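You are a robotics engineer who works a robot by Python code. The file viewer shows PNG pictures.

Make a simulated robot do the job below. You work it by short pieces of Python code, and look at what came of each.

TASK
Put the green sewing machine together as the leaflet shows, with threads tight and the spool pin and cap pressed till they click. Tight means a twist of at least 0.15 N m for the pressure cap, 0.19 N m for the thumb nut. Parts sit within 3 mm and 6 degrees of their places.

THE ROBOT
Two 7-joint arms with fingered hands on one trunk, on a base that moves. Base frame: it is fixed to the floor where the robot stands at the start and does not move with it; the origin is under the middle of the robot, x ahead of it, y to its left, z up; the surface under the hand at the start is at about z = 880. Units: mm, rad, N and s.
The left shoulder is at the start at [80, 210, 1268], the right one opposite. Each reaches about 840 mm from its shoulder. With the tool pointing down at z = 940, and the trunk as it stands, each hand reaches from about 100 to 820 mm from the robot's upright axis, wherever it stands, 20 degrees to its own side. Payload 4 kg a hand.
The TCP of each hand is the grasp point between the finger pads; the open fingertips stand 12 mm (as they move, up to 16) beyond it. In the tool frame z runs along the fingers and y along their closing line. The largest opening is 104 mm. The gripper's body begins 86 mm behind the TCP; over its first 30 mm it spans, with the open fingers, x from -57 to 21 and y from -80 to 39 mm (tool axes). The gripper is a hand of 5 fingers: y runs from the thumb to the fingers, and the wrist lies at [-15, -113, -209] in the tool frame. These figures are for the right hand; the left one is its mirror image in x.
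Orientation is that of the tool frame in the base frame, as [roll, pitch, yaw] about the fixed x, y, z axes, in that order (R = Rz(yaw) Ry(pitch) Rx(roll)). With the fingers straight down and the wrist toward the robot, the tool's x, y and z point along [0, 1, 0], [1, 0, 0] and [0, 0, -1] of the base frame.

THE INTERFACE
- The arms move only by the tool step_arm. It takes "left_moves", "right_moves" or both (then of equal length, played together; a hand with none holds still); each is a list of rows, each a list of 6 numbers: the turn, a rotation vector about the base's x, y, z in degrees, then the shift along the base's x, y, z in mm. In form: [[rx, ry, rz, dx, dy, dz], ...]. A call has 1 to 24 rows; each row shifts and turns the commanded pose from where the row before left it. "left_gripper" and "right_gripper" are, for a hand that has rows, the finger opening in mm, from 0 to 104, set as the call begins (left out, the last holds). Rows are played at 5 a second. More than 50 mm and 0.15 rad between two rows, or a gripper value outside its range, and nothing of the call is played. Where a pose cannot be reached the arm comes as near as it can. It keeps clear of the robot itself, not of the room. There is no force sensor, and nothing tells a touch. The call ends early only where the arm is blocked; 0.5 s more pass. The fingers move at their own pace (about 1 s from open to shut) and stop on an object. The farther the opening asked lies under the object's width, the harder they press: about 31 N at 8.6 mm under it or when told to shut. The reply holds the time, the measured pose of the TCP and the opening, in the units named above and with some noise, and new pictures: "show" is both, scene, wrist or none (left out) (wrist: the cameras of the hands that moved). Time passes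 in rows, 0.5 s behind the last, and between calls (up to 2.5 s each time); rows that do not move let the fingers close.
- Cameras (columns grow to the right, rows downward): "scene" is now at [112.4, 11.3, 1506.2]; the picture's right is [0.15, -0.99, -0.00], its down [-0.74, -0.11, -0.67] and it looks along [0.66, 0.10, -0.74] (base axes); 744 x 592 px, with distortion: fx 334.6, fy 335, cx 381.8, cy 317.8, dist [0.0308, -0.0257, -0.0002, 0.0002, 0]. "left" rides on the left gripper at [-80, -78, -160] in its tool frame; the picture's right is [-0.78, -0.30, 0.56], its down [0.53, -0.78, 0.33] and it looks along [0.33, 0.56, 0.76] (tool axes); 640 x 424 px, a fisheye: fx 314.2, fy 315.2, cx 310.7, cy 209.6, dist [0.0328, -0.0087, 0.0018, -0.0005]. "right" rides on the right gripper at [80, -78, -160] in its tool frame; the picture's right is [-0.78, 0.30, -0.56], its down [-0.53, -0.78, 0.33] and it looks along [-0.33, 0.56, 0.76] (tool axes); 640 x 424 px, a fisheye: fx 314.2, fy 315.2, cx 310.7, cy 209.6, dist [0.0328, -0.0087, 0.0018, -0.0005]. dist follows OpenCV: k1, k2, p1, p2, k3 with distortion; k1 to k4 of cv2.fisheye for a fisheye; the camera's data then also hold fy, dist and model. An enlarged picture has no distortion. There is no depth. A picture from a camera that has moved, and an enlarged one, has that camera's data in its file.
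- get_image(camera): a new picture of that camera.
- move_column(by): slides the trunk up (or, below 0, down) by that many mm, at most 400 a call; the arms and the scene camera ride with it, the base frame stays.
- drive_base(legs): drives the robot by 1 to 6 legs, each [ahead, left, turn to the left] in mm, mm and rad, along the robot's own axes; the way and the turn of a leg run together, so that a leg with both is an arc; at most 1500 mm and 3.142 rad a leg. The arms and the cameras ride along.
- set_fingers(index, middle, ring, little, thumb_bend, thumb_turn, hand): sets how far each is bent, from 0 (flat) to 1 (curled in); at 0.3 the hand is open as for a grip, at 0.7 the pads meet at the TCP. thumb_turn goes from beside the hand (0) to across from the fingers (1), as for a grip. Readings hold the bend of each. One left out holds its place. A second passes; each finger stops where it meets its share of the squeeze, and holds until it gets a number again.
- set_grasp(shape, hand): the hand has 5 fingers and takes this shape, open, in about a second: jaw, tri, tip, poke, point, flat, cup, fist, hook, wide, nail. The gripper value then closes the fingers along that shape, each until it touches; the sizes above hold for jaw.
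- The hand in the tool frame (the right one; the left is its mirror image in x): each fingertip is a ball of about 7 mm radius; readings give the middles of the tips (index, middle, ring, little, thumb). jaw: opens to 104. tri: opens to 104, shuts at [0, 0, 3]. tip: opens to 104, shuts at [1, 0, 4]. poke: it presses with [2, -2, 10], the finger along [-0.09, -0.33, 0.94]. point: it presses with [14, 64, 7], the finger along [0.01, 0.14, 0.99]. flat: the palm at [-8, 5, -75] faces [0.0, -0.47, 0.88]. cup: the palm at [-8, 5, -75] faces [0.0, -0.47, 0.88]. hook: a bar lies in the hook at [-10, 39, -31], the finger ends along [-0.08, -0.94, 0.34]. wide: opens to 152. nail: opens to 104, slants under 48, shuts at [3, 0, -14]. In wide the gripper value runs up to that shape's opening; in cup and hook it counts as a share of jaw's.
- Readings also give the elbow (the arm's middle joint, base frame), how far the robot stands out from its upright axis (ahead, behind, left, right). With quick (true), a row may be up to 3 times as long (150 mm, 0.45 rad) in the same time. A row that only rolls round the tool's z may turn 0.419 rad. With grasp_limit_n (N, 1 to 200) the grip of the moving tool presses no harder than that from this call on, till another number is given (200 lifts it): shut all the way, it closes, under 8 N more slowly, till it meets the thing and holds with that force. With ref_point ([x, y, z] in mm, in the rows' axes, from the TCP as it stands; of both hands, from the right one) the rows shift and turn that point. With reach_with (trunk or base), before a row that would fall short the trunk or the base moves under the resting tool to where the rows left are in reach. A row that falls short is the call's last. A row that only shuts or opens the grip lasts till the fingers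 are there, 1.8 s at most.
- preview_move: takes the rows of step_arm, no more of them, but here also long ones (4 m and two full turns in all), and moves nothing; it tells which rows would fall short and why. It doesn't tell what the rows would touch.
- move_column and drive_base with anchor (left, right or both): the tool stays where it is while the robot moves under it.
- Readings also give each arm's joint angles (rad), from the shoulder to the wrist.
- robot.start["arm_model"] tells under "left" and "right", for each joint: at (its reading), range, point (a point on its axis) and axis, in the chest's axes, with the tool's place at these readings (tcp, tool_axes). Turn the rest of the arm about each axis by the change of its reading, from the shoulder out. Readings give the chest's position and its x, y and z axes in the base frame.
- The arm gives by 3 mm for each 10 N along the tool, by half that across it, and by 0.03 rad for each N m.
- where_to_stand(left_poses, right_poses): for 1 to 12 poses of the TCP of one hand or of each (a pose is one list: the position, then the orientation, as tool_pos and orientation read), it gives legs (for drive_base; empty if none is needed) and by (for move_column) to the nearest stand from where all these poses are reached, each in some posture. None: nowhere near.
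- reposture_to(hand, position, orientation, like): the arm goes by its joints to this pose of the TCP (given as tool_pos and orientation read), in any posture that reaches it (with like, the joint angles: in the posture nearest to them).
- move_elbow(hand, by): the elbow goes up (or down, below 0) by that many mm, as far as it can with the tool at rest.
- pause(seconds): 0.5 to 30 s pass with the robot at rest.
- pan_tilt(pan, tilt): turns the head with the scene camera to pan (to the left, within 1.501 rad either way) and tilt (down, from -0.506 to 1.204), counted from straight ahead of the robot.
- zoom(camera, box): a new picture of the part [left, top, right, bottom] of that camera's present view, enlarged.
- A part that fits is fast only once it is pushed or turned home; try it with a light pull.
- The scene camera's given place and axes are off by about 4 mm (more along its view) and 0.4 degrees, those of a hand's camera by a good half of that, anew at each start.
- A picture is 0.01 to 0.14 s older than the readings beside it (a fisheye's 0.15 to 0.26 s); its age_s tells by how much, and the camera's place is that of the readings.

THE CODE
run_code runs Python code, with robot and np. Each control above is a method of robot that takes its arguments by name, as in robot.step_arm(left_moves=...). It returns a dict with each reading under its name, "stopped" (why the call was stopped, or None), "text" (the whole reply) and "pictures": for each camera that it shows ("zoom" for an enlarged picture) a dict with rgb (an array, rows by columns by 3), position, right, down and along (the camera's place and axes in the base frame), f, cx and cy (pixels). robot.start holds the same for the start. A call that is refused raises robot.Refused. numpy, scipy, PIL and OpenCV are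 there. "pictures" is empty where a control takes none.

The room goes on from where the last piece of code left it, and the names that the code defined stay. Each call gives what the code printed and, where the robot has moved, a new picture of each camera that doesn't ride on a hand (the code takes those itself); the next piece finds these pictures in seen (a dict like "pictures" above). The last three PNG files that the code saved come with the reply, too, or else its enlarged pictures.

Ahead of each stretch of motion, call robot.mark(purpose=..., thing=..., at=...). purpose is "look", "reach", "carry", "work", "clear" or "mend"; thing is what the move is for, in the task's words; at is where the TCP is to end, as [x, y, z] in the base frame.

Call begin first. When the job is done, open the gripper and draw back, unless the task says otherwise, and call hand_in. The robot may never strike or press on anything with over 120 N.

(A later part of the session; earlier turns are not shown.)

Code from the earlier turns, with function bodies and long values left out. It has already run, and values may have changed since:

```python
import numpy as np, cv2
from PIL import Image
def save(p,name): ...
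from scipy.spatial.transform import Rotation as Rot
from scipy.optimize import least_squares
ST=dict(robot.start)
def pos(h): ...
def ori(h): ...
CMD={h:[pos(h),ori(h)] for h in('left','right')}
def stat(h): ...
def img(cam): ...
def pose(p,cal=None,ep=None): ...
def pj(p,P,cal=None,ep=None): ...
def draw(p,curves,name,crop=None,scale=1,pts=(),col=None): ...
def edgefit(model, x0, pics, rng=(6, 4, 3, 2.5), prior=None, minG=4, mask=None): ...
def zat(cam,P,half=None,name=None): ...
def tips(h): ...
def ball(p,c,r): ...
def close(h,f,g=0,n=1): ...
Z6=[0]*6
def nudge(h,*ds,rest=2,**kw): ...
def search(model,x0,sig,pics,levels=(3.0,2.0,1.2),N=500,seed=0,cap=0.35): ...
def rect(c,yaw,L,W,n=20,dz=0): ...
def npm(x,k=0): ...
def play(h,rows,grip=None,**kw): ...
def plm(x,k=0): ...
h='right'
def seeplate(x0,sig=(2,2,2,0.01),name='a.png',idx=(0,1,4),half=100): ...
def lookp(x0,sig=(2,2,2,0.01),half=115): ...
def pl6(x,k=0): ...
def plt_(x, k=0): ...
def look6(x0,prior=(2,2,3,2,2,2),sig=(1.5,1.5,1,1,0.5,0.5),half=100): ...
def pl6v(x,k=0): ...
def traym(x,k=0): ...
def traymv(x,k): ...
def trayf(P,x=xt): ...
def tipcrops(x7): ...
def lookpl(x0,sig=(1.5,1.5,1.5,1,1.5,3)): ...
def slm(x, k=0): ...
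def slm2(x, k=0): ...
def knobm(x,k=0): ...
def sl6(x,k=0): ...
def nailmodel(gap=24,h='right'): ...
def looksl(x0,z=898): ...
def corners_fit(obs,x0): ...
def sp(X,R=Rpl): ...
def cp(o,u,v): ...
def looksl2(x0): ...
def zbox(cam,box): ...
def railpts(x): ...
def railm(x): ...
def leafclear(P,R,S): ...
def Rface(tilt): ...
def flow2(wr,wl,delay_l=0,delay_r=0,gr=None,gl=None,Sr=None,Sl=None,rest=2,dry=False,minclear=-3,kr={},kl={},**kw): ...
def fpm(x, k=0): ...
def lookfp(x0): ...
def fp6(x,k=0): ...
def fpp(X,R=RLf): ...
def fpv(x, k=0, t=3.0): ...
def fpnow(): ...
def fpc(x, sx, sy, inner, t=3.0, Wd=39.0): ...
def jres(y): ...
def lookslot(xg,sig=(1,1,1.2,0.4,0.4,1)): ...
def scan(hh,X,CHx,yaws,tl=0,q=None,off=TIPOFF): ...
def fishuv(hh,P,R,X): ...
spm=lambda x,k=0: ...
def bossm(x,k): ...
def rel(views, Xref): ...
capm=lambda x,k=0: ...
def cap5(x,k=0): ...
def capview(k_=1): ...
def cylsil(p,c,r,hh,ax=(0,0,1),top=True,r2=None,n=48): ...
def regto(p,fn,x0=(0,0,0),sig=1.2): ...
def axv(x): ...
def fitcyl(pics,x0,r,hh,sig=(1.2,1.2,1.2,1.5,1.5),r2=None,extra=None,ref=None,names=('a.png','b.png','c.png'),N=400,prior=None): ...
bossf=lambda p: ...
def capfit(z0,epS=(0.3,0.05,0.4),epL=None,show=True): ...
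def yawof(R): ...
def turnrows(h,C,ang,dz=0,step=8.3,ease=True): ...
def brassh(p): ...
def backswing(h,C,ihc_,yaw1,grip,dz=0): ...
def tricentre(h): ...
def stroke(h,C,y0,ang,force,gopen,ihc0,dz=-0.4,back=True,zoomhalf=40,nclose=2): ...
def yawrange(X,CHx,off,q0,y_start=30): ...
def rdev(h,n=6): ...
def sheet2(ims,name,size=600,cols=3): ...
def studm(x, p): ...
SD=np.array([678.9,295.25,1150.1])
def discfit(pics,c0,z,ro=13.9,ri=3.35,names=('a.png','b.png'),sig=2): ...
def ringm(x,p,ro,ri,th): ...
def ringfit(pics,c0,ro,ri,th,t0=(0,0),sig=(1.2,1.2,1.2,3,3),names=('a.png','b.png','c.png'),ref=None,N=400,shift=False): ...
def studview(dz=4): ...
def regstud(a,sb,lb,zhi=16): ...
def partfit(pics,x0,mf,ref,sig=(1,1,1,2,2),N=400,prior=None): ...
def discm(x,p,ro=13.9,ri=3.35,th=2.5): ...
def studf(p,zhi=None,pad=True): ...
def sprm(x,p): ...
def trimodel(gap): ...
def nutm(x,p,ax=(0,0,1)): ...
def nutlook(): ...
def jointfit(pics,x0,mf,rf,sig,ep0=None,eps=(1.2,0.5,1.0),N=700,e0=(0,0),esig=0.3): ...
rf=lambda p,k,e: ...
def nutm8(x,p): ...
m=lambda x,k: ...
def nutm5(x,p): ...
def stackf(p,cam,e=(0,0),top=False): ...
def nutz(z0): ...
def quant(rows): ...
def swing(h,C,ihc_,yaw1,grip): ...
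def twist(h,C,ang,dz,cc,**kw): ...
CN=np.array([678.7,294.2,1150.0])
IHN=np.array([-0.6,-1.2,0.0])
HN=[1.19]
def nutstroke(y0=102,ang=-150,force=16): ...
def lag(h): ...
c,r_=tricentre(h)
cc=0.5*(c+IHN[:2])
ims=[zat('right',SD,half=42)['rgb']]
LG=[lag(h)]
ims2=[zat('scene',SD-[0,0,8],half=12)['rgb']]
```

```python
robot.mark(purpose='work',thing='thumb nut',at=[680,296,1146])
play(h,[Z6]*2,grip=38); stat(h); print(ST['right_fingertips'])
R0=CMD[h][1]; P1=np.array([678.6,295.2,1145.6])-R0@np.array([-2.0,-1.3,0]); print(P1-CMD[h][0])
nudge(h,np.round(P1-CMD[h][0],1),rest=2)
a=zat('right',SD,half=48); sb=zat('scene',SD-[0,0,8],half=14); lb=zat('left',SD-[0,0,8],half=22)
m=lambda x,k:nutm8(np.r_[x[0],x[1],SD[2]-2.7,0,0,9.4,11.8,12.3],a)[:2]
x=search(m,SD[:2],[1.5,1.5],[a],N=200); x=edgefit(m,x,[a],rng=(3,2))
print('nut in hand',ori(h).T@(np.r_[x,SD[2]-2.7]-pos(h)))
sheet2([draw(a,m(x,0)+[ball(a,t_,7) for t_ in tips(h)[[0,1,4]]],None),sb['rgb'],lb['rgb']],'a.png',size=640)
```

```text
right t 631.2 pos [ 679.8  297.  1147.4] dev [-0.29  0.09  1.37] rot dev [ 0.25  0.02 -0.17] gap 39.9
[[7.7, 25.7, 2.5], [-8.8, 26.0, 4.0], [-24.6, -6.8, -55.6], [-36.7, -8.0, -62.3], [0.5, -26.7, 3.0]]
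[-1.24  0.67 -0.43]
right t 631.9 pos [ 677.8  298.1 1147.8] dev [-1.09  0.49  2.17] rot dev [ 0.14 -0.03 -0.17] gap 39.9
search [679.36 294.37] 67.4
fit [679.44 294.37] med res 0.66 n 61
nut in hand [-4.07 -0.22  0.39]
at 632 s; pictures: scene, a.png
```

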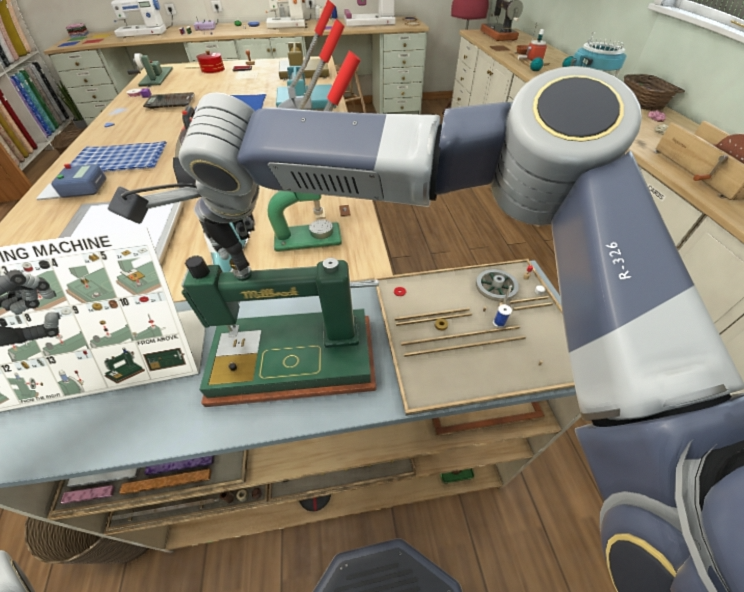

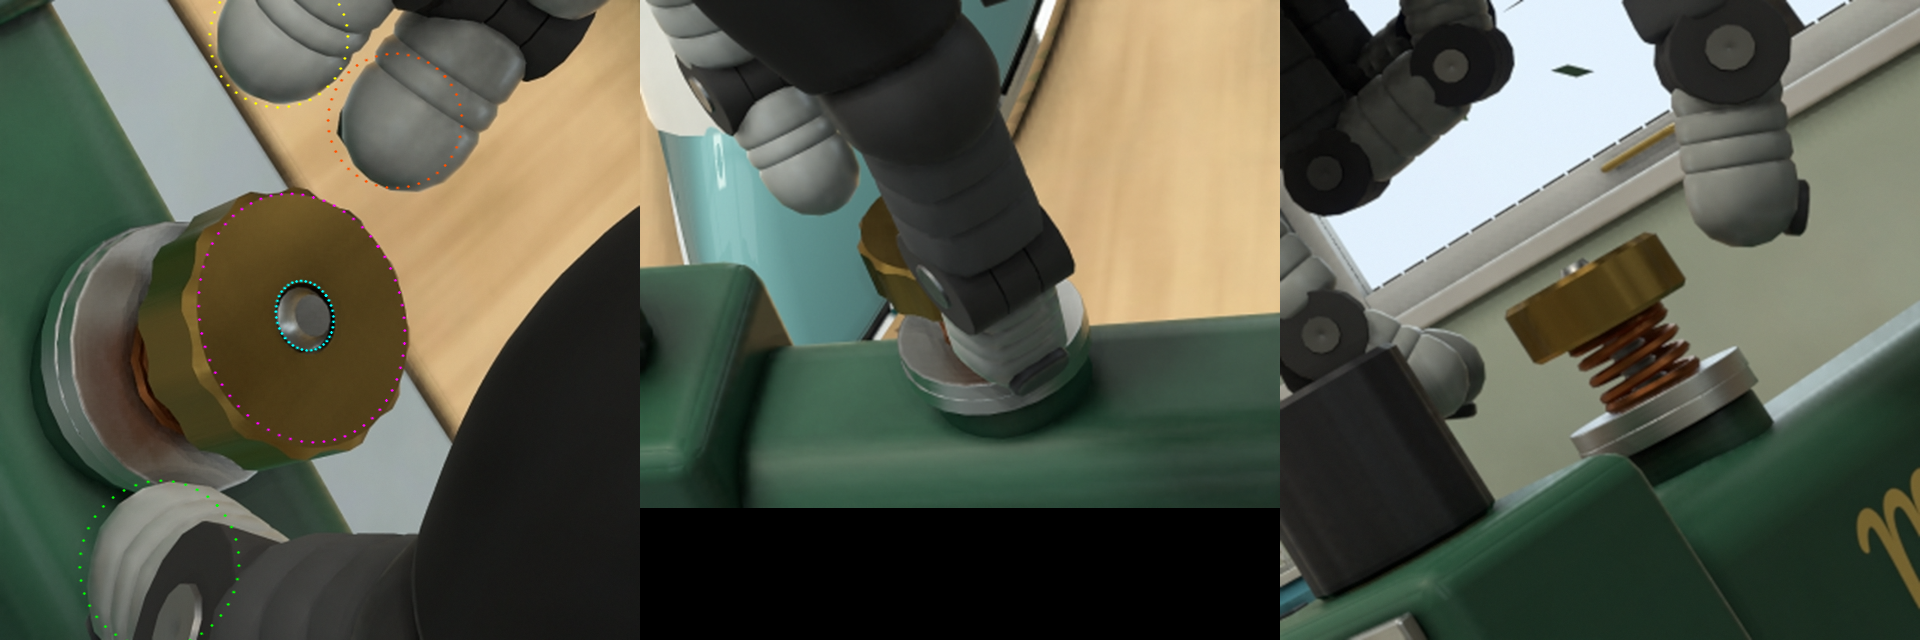

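```python
nudge(h,[0.4,-0.7,0],rest=0)
close(h,30,n=3); c,r_=tricentre(h); print(c,r_,lag(h),ST['right_fingertips'])
Cc=CMD[h][0]+CMD[h][1]@np.r_[np.clip(c[0],-2.8,-1.5),c[1],0]
def flutephase(p,ztop):
    # angle of the flute ridges from the top outline, in the base frame
    m=lambda x,k:nutm8(np.r_[x[0],x[1],ztop,0,0,9.4,11.8,12.3],p)[:2]
    x=search(m,SD[:2],[1.2,1.2],[p],N=150); x=edgefit(m,x,[p],rng=(2,1.5))
    th=np.radians(np.arange(0,360,1.0)); rr=np.arange(9,15,0.04)
    P=np.stack([x[0]+np.outer(rr,np.cos(th)),x[1]+np.outer(rr,np.sin(th)),np.full((len(rr),360),ztop-1.0)],-1).reshape(-1,3)
    uv=pj(p,P).astype(np.float32).reshape(len(rr),360,2); return cv2.resize(cv2.remap(p['rgb'],uv[...,0],uv[...,1],cv2.INTER_LINEAR),(1440,150))
st=[flutephase(zat('right',SD,half=42),SD[2]-2.7)]; LG=[lag(h)]
for i in range(3):
    play(h,quant(turnrows(h,Cc,-7,step=3.5,ease=False))+[Z6]); stat(h); print(ST['right_fingertips'],tricentre(h)); LG.append(lag(h))
    st.append(flutephase(zat('right',SD,half=42),SD[2]-2.7))
    if np.linalg.norm((pos(h)-CMD[h][0])[:2])>3.2 or ST['right_finger_gap']<11: break
print(np.round(LG,2)); Image.fromarray(np.vstack(st)).save('a.png')
```

```text
right t 632.5 pos [ 679.5  297.8 1147.6] dev [0.21 0.89 1.97] rot dev [ 0.14 -0.03 -0.17] gap 39.9
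right t 634.9 pos [ 679.3  298.2 1147.2] dev [0.01 1.29 1.57] rot dev [ 0.19  0.13 -0.17] gap 16.4
tips [8.4, 12.0, 3.1] [0.7, -17.7, 3.1] mid [ 674.7   300.98 1144.12]
[-2.21 -1.1 ] 16.85737943389747 -0.17383742276201905 [[8.4, 12.0, 3.1], [-8.1, 14.7, 4.2], [-24.5, -6.0, -63.2], [-36.3, -5.6, -69.6], [0.7, -17.7, 3.1]]
search [679.04 294.58] 64.4
fit [679.08 294.51] med res 0.45 n 56
right t 635.9 pos [ 677.4  298.5 1147.7] dev [-2.19  1.59  2.07] rot dev [ 0.33  0.09 -0.05] gap 14.0
[[7.1, 11.5, 3.7], [-5.3, 16.6, 2.9], [-24.5, -3.9, -65.9], [-37.4, -5.1, -69.7], [-0.9, -17.7, 3.2]] (array([-5.22, -0.82]), np.float64(17.42170523687247))
search [679.44 293.85] 57.4
fit [679.37 293.77] med res 0.55 n 59
right t 637.0 pos [ 678.4  295.7 1146.6] dev [-1.49 -1.11  0.97] rot dev [ 0.04  0.1  -0.33] gap 13.6
[[10.4, 12.4, 3.1], [-8.6, 14.2, 3.0], [-24.5, -3.9, -65.9], [-37.4, -5.1, -69.7], [1.6, -17.0, 2.9]] (array([-0.4 , -0.39]), np.float64(16.734128567022342))
search [681.04 290.59] 59.5
fit [681.02 290.62] med res 0.61 n 55
right t 638.1 pos [ 678.4  296.5 1147.3] dev [-1.79 -0.21  1.67] rot dev [-0.03 -0.27 -0.32] gap 12.6
[[11.4, 10.9, 2.5], [-5.3, 15.9, 4.1], [-24.5, -3.9, -65.9], [-37.4, -5.1, -69.7], [0.6, -17.5, 2.4]] (array([-1.14, -0.59]), np.float64(17.003201883710272))
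search [677.85 294.4 ] 64.7
fit [677.97 294.35] med res 0.48 n 64
[-0.17 -0.05 -0.33 -0.32]
at 638 s; pictures: scene, a.png
```

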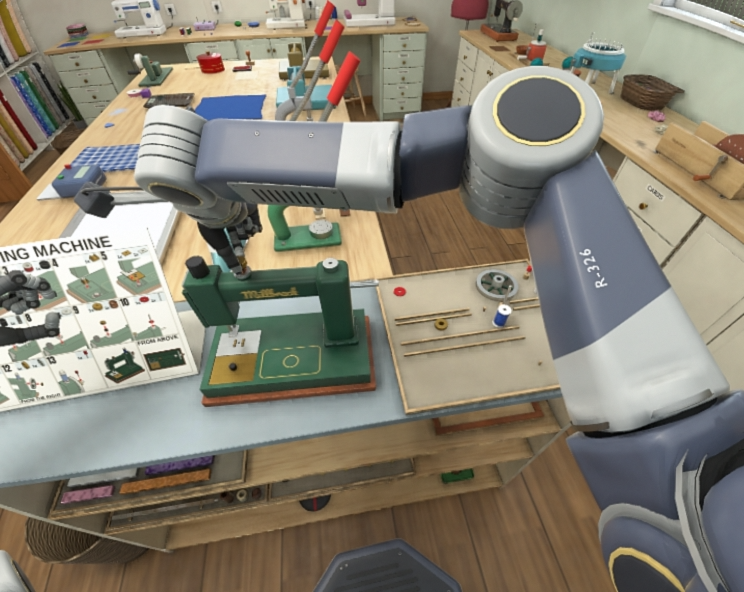

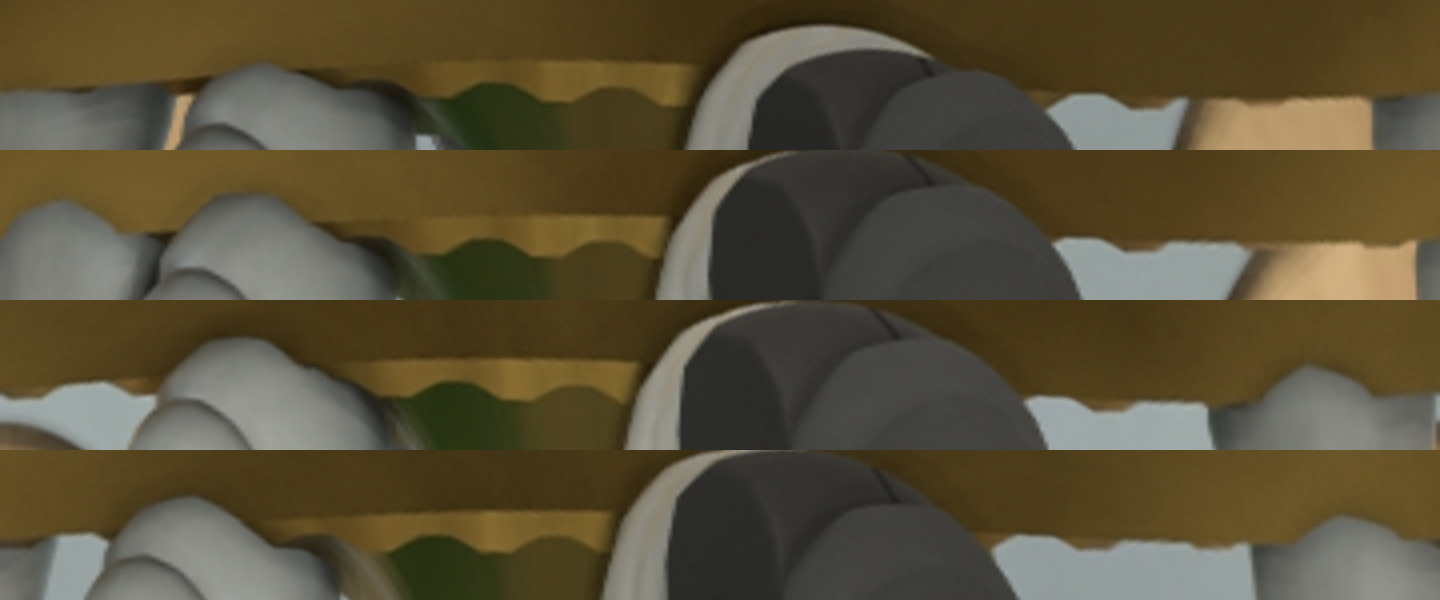

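```python
a=zat('right',SD,half=45); ims=[a['rgb']]; st=[flutephase(a,SD[2]-2.7)]; LG=[lag(h)]
Cc=np.array([678.3,295.0,1146])
for i in range(3):
    twist(h,Cc,-12,0,np.array([-1.4,-0.8])); LG.append(lag(h)); print(ST['right_fingertips'])
    a=zat('right',SD,half=45); ims.append(a['rgb']); st.append(flutephase(a,SD[2]-2.7))
    if np.linalg.norm((pos(h)-CMD[h][0])[:2])>3.2 or ST['right_finger_gap']<11: break
print(np.round(LG,2)); Image.fromarray(np.vstack(st)).save('a.png'); sheet2(ims,'b.png',size=450,cols=4)
```

```text
search [677.95 294.45] 67.9
fit [678.04 294.33] med res 0.45 n 60
right t 639.1 pos [ 677.6  299.3 1147.9] dev [-1.59  2.99  2.27] rot dev [0.12 0.02 0.17] gap 14.0
centre in hand [-4.74  1.  ] 17.1 axis [678.12 294.49] thumb [-2.1, -15.9, 1.9] [-0.248, 1.918, -1.841, 1.007, 1.374, -1.377, 1.374]
[[9.0, 11.2, 2.5], [-16.2, 13.7, 3.0], [-24.5, -3.9, -65.9], [-37.4, -5.1, -69.7], [-2.1, -15.9, 1.9]]
search [678.77 293.64] 66.5
fit [678.78 293.61] med res 0.48 n 59
[-0.32  0.17]
at 639 s; pictures: scene, a.png, b.png
```

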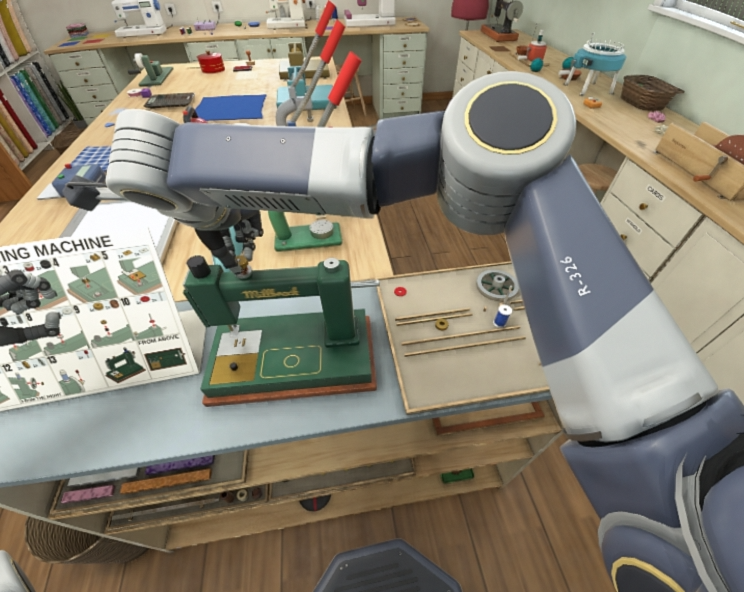

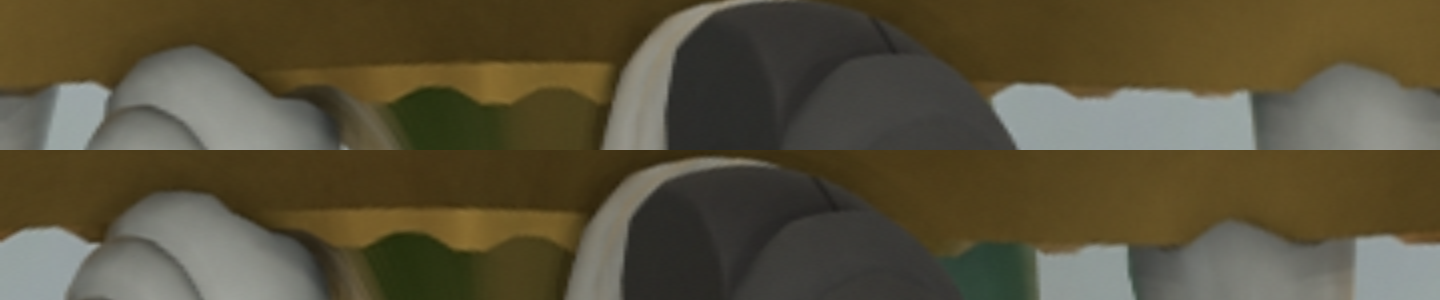

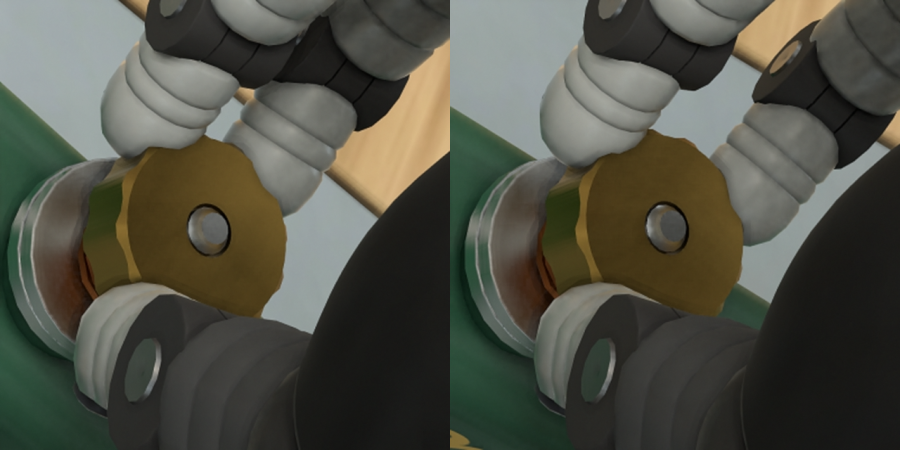

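```python
def valley(p,ztop):
    im=flutephase(p,ztop).astype(float)  # radius down, 4 px a degree
    t,_=pose(p); az=np.degrees(np.arctan2(t[1]-SD[1],t[0]-SD[0]))%360
    return im.astype(np.uint8)
CN=np.array([678.5,295.3,1143.6]); IHN=np.array([-1.5,-1.2,0])
swing(h,CN,IHN,60,36); close(h,24,n=4); c,r_=tricentre(h); print(c,r_,lag(h),ST['right_fingertips'])
a=zat('right',SD,half=45); ims=[a['rgb']]; st=[flutephase(a,SD[2]-2.8)]; LG=[lag(h)]
for i in range(3):
    twist(h,CN,-10,0,0.5*(c+IHN[:2])); LG.append(lag(h)); print(ST['right_fingertips'])
    a=zat('right',SD,half=45); ims.append(a['rgb']); st.append(flutephase(a,SD[2]-2.8))
    if np.linalg.norm((pos(h)-CMD[h][0])[:2])>3.5 or ST['right_finger_gap']<11: break
print(np.round(LG,2)); Image.fromarray(np.vstack(st)).save('a.png'); sheet2(ims,'b.png',size=450,cols=4)
```

```text
right t 645.1 pos [ 676.1  296.9 1142.7] dev [-1.69 -0.21 -0.93] rot dev [ 0.11  0.26 -0.11] gap 12.9
tips [8.0, 10.7, 4.2] [-0.2, -16.5, 3.1] mid [ 671.25  296.36 1139.07]
[-4.08 -0.49] 16.470076341674655 -0.11415566105747167 [[8.0, 10.7, 4.2], [-8.4, 15.4, 3.7], [-24.2, -6.5, -63.4], [-36.3, -7.9, -69.9], [-0.2, -16.5, 3.1]]
search [680.17 294.91] 73.0
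fit [680.25 294.9 ] med res 0.44 n 67
right t 646.3 pos [ 674.8  299.2 1143.5] dev [-2.09  1.49 -0.13] rot dev [ 0.03 -0.02 -0.14] gap 12.6
centre in hand [-5.54 -0.98] 17.3 axis [678.4  294.88] thumb [-3.1, -18.1, 3.5] [0.023, 1.787, -1.592, 1.087, 1.634, -1.019, 0.229]
[[7.9, 9.9, 3.3], [-9.7, 15.8, 4.5], [-24.6, -3.7, -65.8], [-36.9, -4.1, -71.2], [-3.1, -18.1, 3.5]]
search [679.15 294.32] 74.4
fit [679.22 294.31] med res 0.55 n 67
right t 647.6 pos [ 677.8  305.7 1144.1] dev [0.41 7.69 0.47] rot dev [ 0.42 -0.14  0.12] gap 7.4
centre in hand [-0.88  1.71] 10.8 axis [679.67 306.12] thumb [9.8, 3.1, -2.6] [0.002, 1.826, -1.641, 1.127, 1.538, -1.021, 0.497]
[[8.5, 7.0, 4.0], [-6.5, 10.9, 3.1], [-24.6, -3.7, -65.8], [-36.9, -4.1, -71.2], [9.8, 3.1, -2.6]]
search [679.42 295.71] 17.6
fit [679.46 295.76] med res 0.38 n 17
[-0.11 -0.14  0.12]
at 648 s; pictures: scene, a.png, b.png
```

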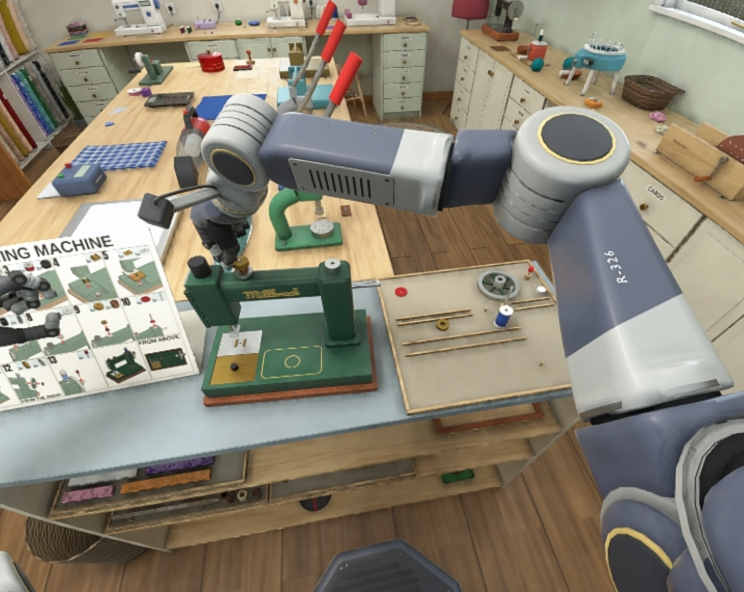

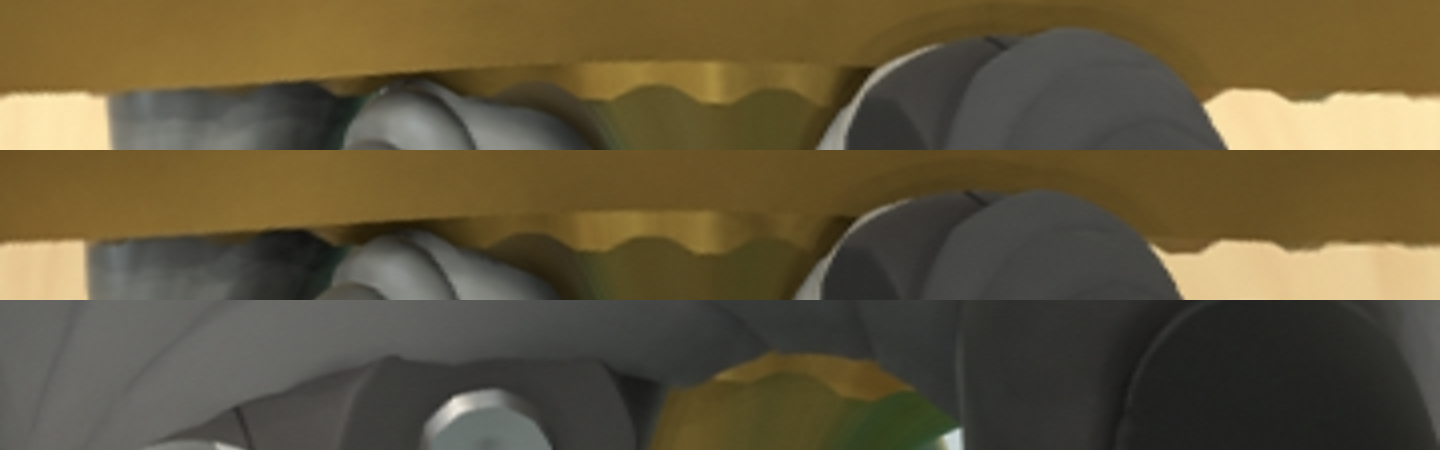

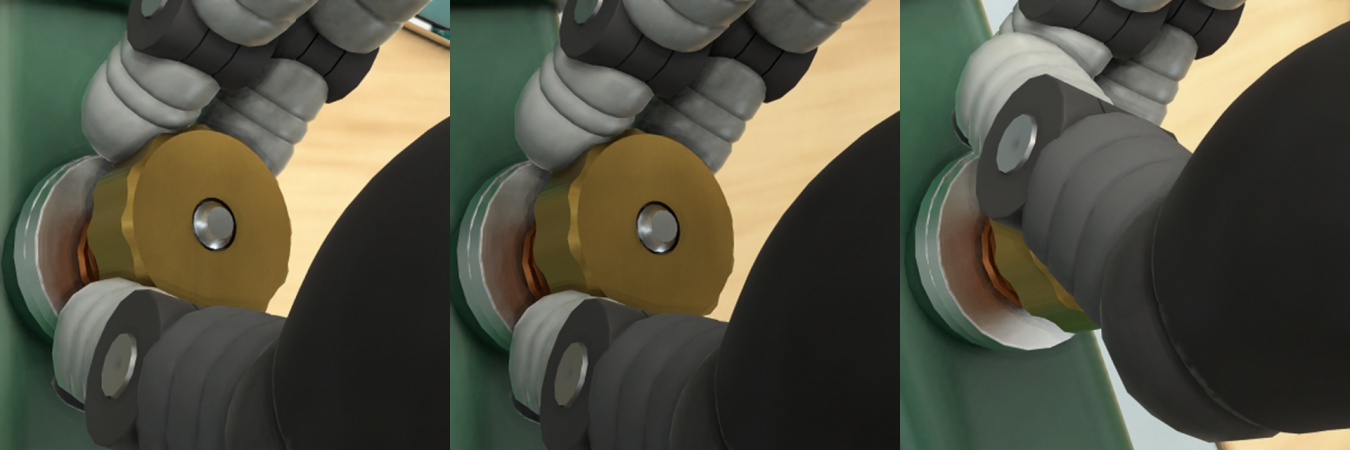

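```python
play(h,[Z6]*2,grip=36); stat(h)
def nutinhand():
    a=zat('right',SD,half=48)
    m=lambda x,k:nutm8(np.r_[x[0],x[1],SD[2]-2.9,0,0,9.4,11.8,12.3],a)[:2]
    x=search(m,SD[:2],[1.5,1.5],[a],N=200); x=edgefit(m,x,[a],rng=(3,2))
    # hand-relative: use the camera's own place, so that the noise of the readings drops out
    t,Rc=pose(a); X=Rc.T@(np.r_[x,SD[2]-2.9]-t); return a,X,m(x,0)
a,X,cv_=nutinhand(); t,Rc=pose(a); print('cam in tool',ori(h).T@(t-pos(h)),'nut in hand',ori(h).T@(t+Rc@X-pos(h)),ST['right_fingertips'])
lb=zat('left',SD-[0,0,8],half=22)
sheet2([draw(a,cv_+[ball(a,t_,7) for t_ in tips(h)[[0,1,4]]],None),lb['rgb']],'a.png',size=640)
```

```text
right t 649.2 pos [ 678.5  297.9 1144.3] dev [ 1.11 -0.11  0.67] rot dev [ 0.22 -0.08 -0.23] gap 37.4
search [680.64 295.08] 64.3
fit [680.58 295.1 ] med res 0.73 n 52
cam in tool [  81.45  -76.92 -157.62] nut in hand [-3.48 -0.18 -2.91] [[7.8, 25.1, 3.7], [-8.5, 24.3, 3.3], [-25.0, -6.8, -55.8], [-36.5, -8.3, -61.8], [0.6, -25.8, 2.5]]
at 649 s; pictures: scene, a.png
```

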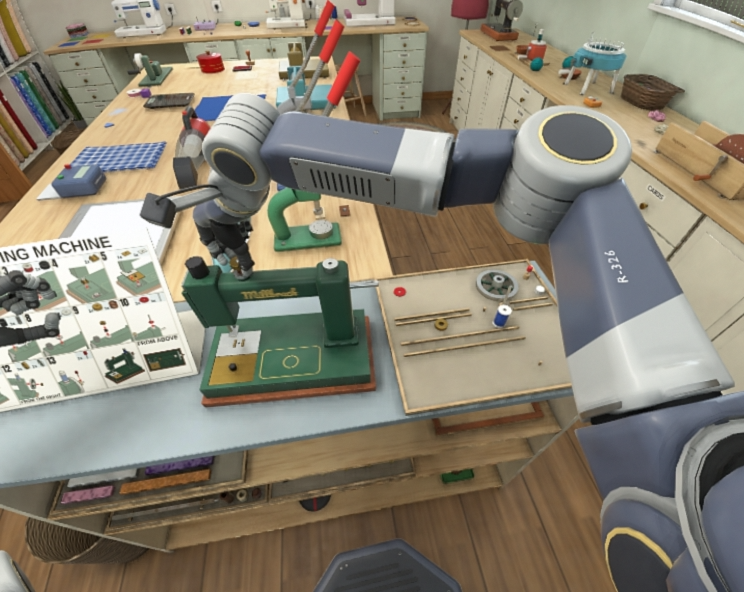

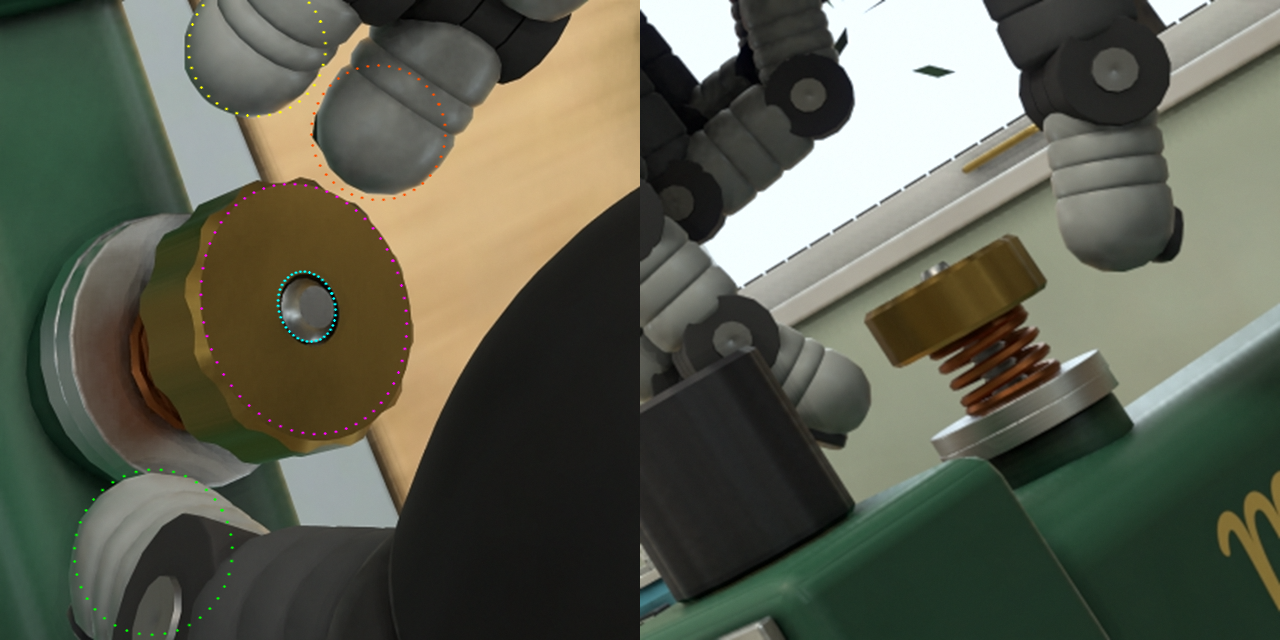

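```python
nudge(h,[1.4,-1.5,2.0],rest=1)
close(h,30,n=3); c,r_=tricentre(h); print(c,r_,lag(h),ST['right_fingertips'])
a=zat('right',SD,half=45); lb=zat('left',SD-[0,0,8],half=22); st=[flutephase(a,SD[2]-2.9)]; sheet2([a['rgb'],lb['rgb']],'a.png'); a_pre=a
```

```text
right t 649.7 pos [ 680.2  298.1 1145.1] dev [ 1.41  1.59 -0.53] rot dev [ 0.22 -0.08 -0.23] gap 37.4
right t 651.6 pos [ 680.3  298.1 1144.7] dev [ 1.51  1.59 -0.93] rot dev [ 0.1  -0.11 -0.34] gap 11.9
tips [11.0, 8.5, 2.9] [2.4, -19.1, 2.4] mid [ 671.95  299.88 1142.04]
[-2.21 -2.52] 17.20626897477641 -0.3396507716374296 [[11.0, 8.5, 2.9], [-3.9, 14.6, 3.6], [-25.0, -7.0, -61.6], [-35.5, -8.4, -67.0], [2.4, -19.1, 2.4]]
search [681.87 293.24] 63.0
fit [681.83 293.18] med res 0.71 n 59
at 652 s; pictures: scene, a.png
```

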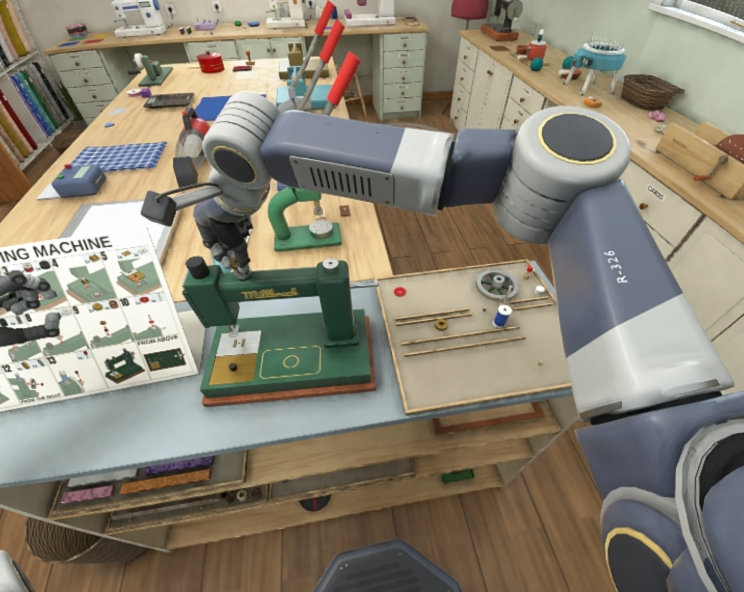

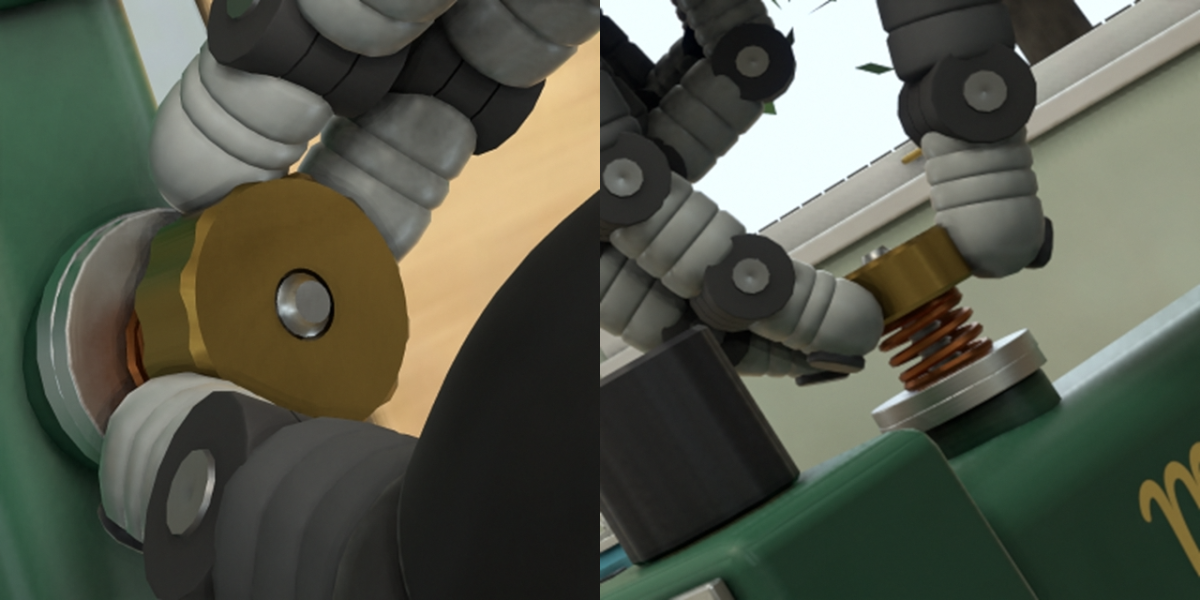

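```python
nudge(h,[0,0,0],[1.0,-2.4,2.2],rest=2,grip=32)
a,X,cv_=nutinhand(); t,Rc=pose(a); print('nut in hand',ori(h).T@(t+Rc@X-pos(h)),ST['right_fingertips'])
lb=zat('left',SD-[0,0,8],half=22); sb=zat('scene',SD-[0,0,5],half=14)
sheet2([draw(a,cv_+[ball(a,t_,7) for t_ in tips(h)[[0,1,4]]],None),lb['rgb'],sb['rgb']],'a.png',size=640)
```

```text
right t 653.4 pos [ 680.1  295.  1147.6] dev [ 0.31  0.89 -0.23] rot dev [ 0.01 -0.11 -0.28] gap 32.1
search [679.05 292.79] 65.5
fit [679.1 292.8] med res 0.78 n 61
nut in hand [-1.05 -2.18  0.4 ] [[9.4, 22.7, 4.7], [-9.6, 22.8, 4.0], [-24.8, -6.8, -56.8], [-36.2, -8.1, -61.5], [0.1, -25.1, 2.6]]
at 653 s; pictures: scene, a.png
```

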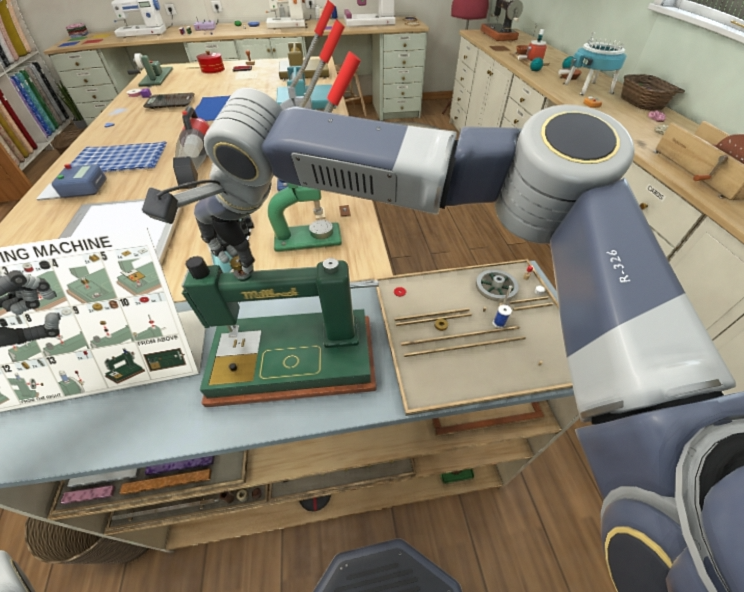

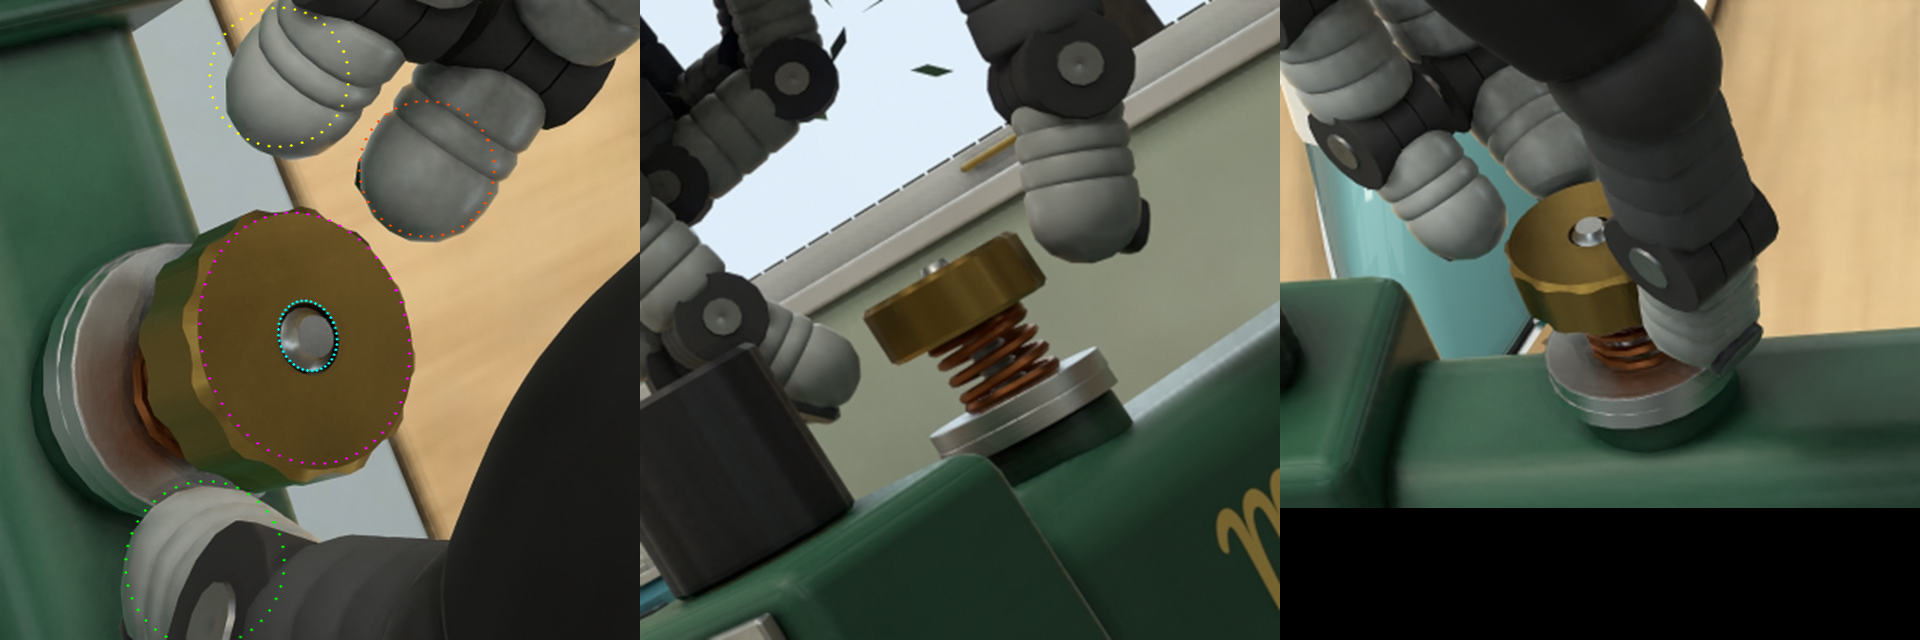

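```python
st=[flutephase(a,SD[2]-2.9)]; l0=lag(h)
close(h,30,n=2); c,r_=tricentre(h); print(c,r_,lag(h),ST['right_fingertips'])
Cc=CMD[h][0]+CMD[h][1]@np.array([-1.2,-2.0,0])
play(h,quant(turnrows(h,Cc,-24,step=8.1,ease=False))); stat(h); print(ST['right_fingertips'],tricentre(h),l0,lag(h))
a=zat('right',SD,half=45); st.append(flutephase(a,SD[2]-2.9)); Image.fromarray(np.vstack(st)).save('a.png'); save(a,'b.png')
```

```text
search [679.05 292.79] 65.3
fit [679.14 292.75] med res 0.6 n 56
right t 655.1 pos [ 679.4  294.2 1147.1] dev [-0.39  0.09 -0.73] rot dev [-0.03 -0.14 -0.28] gap 16.7
tips [9.0, 15.1, 3.8] [-1.1, -18.5, 2.9] mid [ 675.58  296.15 1143.74]
[ 2.93 -1.39] 17.574707189551464 -0.2822637762503092 [[9.0, 15.1, 3.8], [-8.9, 11.6, 3.2], [-24.7, -7.5, -62.2], [-35.6, -6.5, -66.7], [-1.1, -18.5, 2.9]]
right t 656.2 pos [ 679.7  294.  1147.2] dev [-0.89  0.39 -0.63] rot dev [-0.21 -0.1   0.05] gap 12.7
[[9.3, 12.8, 2.7], [-8.4, 12.5, 3.3], [-26.1, -4.1, -65.3], [-35.7, -6.5, -71.0], [-7.0, -15.7, 2.6]] (array([ 0.68, -1.18]), np.float64(16.424755921852103)) -0.2823094730035707 0.05455571756888464
search [679.18 293.58] 65.9
fit [679.19 293.62] med res 0.46 n 53
at 656 s; pictures: scene, a.png, b.png
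```

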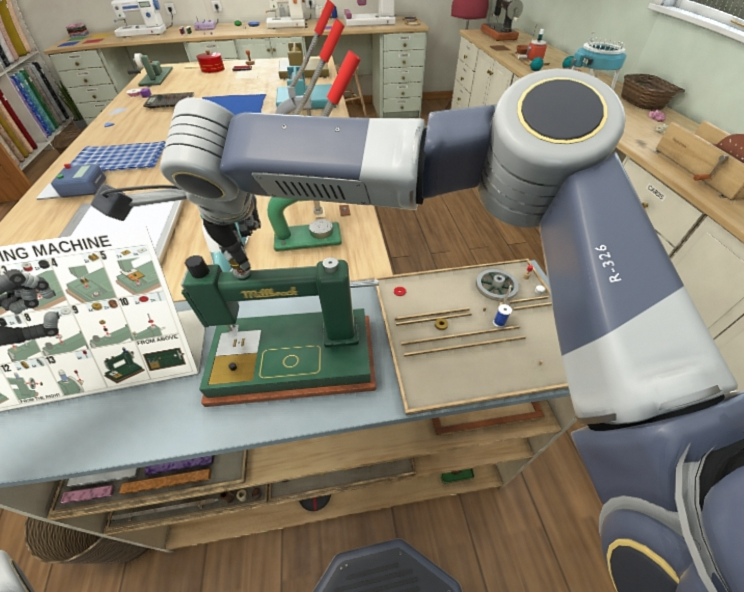

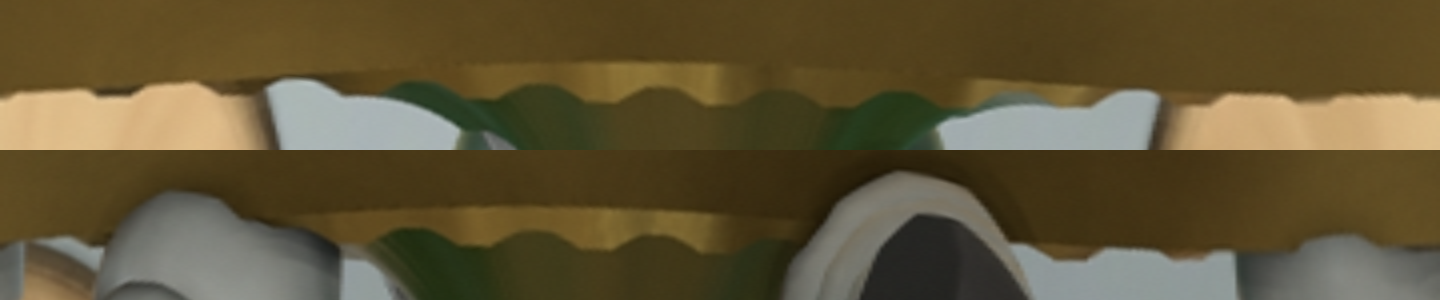

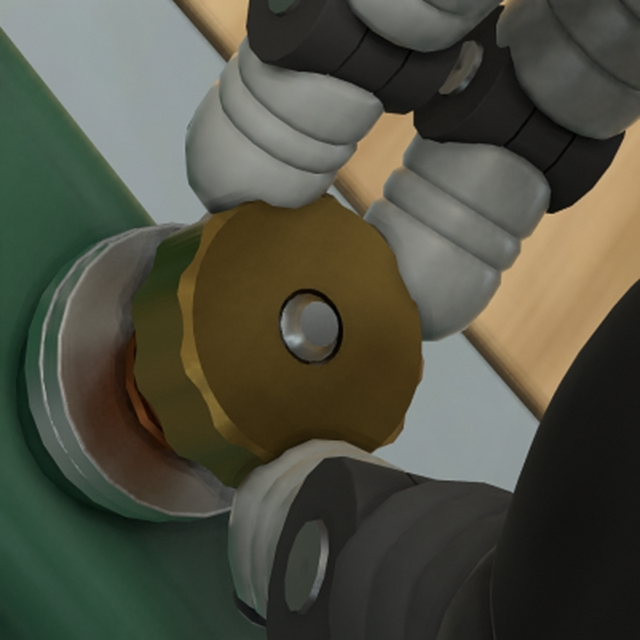

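```python
def fullpic(cam): return img(cam)
def rays(p,uv):
    K=np.array([[p['f'],0,p['cx']],[0,p.get('fy',p['f']),p['cy']],[0,0,1.]]); n=cv2.fisheye.undistortPoints(uv.reshape(-1,1,2).astype(np.float64),K,np.array(p['dist'][:4],float).reshape(4,1)).reshape(-1,2)
    d=np.c_[n,np.ones(len(n))]; return d/np.linalg.norm(d,axis=1)[:,None]
def camrot(p1,p2,zplane=880):
    g1=cv2.cvtColor(p1['rgb'],cv2.COLOR_RGB2GRAY); g2=cv2.cvtColor(p2['rgb'],cv2.COLOR_RGB2GRAY)
    q=cv2.goodFeaturesToTrack(cv2.GaussianBlur(g1,(3,3),0),400,0.01,7); q2,s,e=cv2.calcOpticalFlowPyrLK(g1,g2,q,None,winSize=(17,17),maxLevel=2)
    qb,s2,_=cv2.calcOpticalFlowPyrLK(g2,g1,q2,None,winSize=(17,17),maxLevel=2)
    ok=(s[:,0]==1)&(np.linalg.norm(qb-q,axis=2)[:,0]<0.15); q=q[ok,0]; q2=q2[ok,0]
    t,Rc=pose(p1); d1=rays(p1,q)@Rc.T; d2=rays(p1,q2)@Rc.T
    dist=np.where(d1[:,2]<-0.05,(zplane-t[2])/np.minimum(d1[:,2],-0.05),3000); X=d1*dist[:,None]
    def f(x):
        Y=(X-x[3:])@Rot.from_rotvec(np.radians(x[:3])).as_matrix(); Y/=np.linalg.norm(Y,axis=1)[:,None]; return ((Y-d2)*314).ravel()
    W=t+X; keep=np.linalg.norm(q-pj_f(p1,pos(h)),axis=1)>0 if False else np.ones(len(q),bool)
    best=None
    s_=least_squares(f,np.zeros(6),loss='cauchy',f_scale=0.12)
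    r=np.linalg.norm(f(s_.x).reshape(-1,3),axis=1); im=p1['rgb'].copy()
    for a_,b_,r_ in zip(q,q2,r): cv2.line(im,tuple(int(v) for v in a_),tuple(int(v) for v in a_+8*(b_-a_)),(0,255,0) if r_<0.35 else (255,0,0),1); cv2.circle(im,tuple(int(v) for v in a_),1,(255,255,0),-1)
    return s_.x,(r<0.35).sum(),len(r),im
p1=img('right'); print(p1.keys()); a=zat('right',SD,half=45); save(a,'b.png')
play(h,[Z6]*3,grip=34); stat(h)
p2=img('right')
x,n1,n2,im=camrot(p1,p2); print('turn of the hand on release (deg about x,y,z) and shift',x,n1,n2); Image.fromarray(cv2.resize(im,None,fx=2,fy=2)).save('a.png')
```

```text
dict_keys(['position', 'right', 'down', 'along', 'f', 'cx', 'cy', 'fy', 'dist', 'model', 'age_s', 'rgb'])
right t 657.8 pos [ 680.1  294.6 1148.2] dev [-0.49  0.99  0.37] rot dev [ 0.01 -0.03 -0.35] gap 34.4
Traceback (most recent call last):
  File "code307", line 24, in <module>
    x,n1,n2,im=camrot(p1,p2); print('turn of the hand on release (deg about x,y,z) and shift',x,n1,n2); Image.fromarray(cv2.resize(im,None,fx=2,fy=2)).save('a.png')
               ~~~~~~^^^^^^^
  File "code307", line 11, in camrot
    t,Rc=pose(p1); d1=rays(p1,q)@Rc.T; d2=rays(p1,q2)@Rc.T
         ~~~~^^^^
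  File "code18", line 15, in pose
    c=cal[p['cam']]; e=ep.get(p['ep'],np.zeros(6)); Rc=p['Rc']
          ~^^^^^^^
KeyError: 'cam'
at 658 s; pictures: scene, b.png
```

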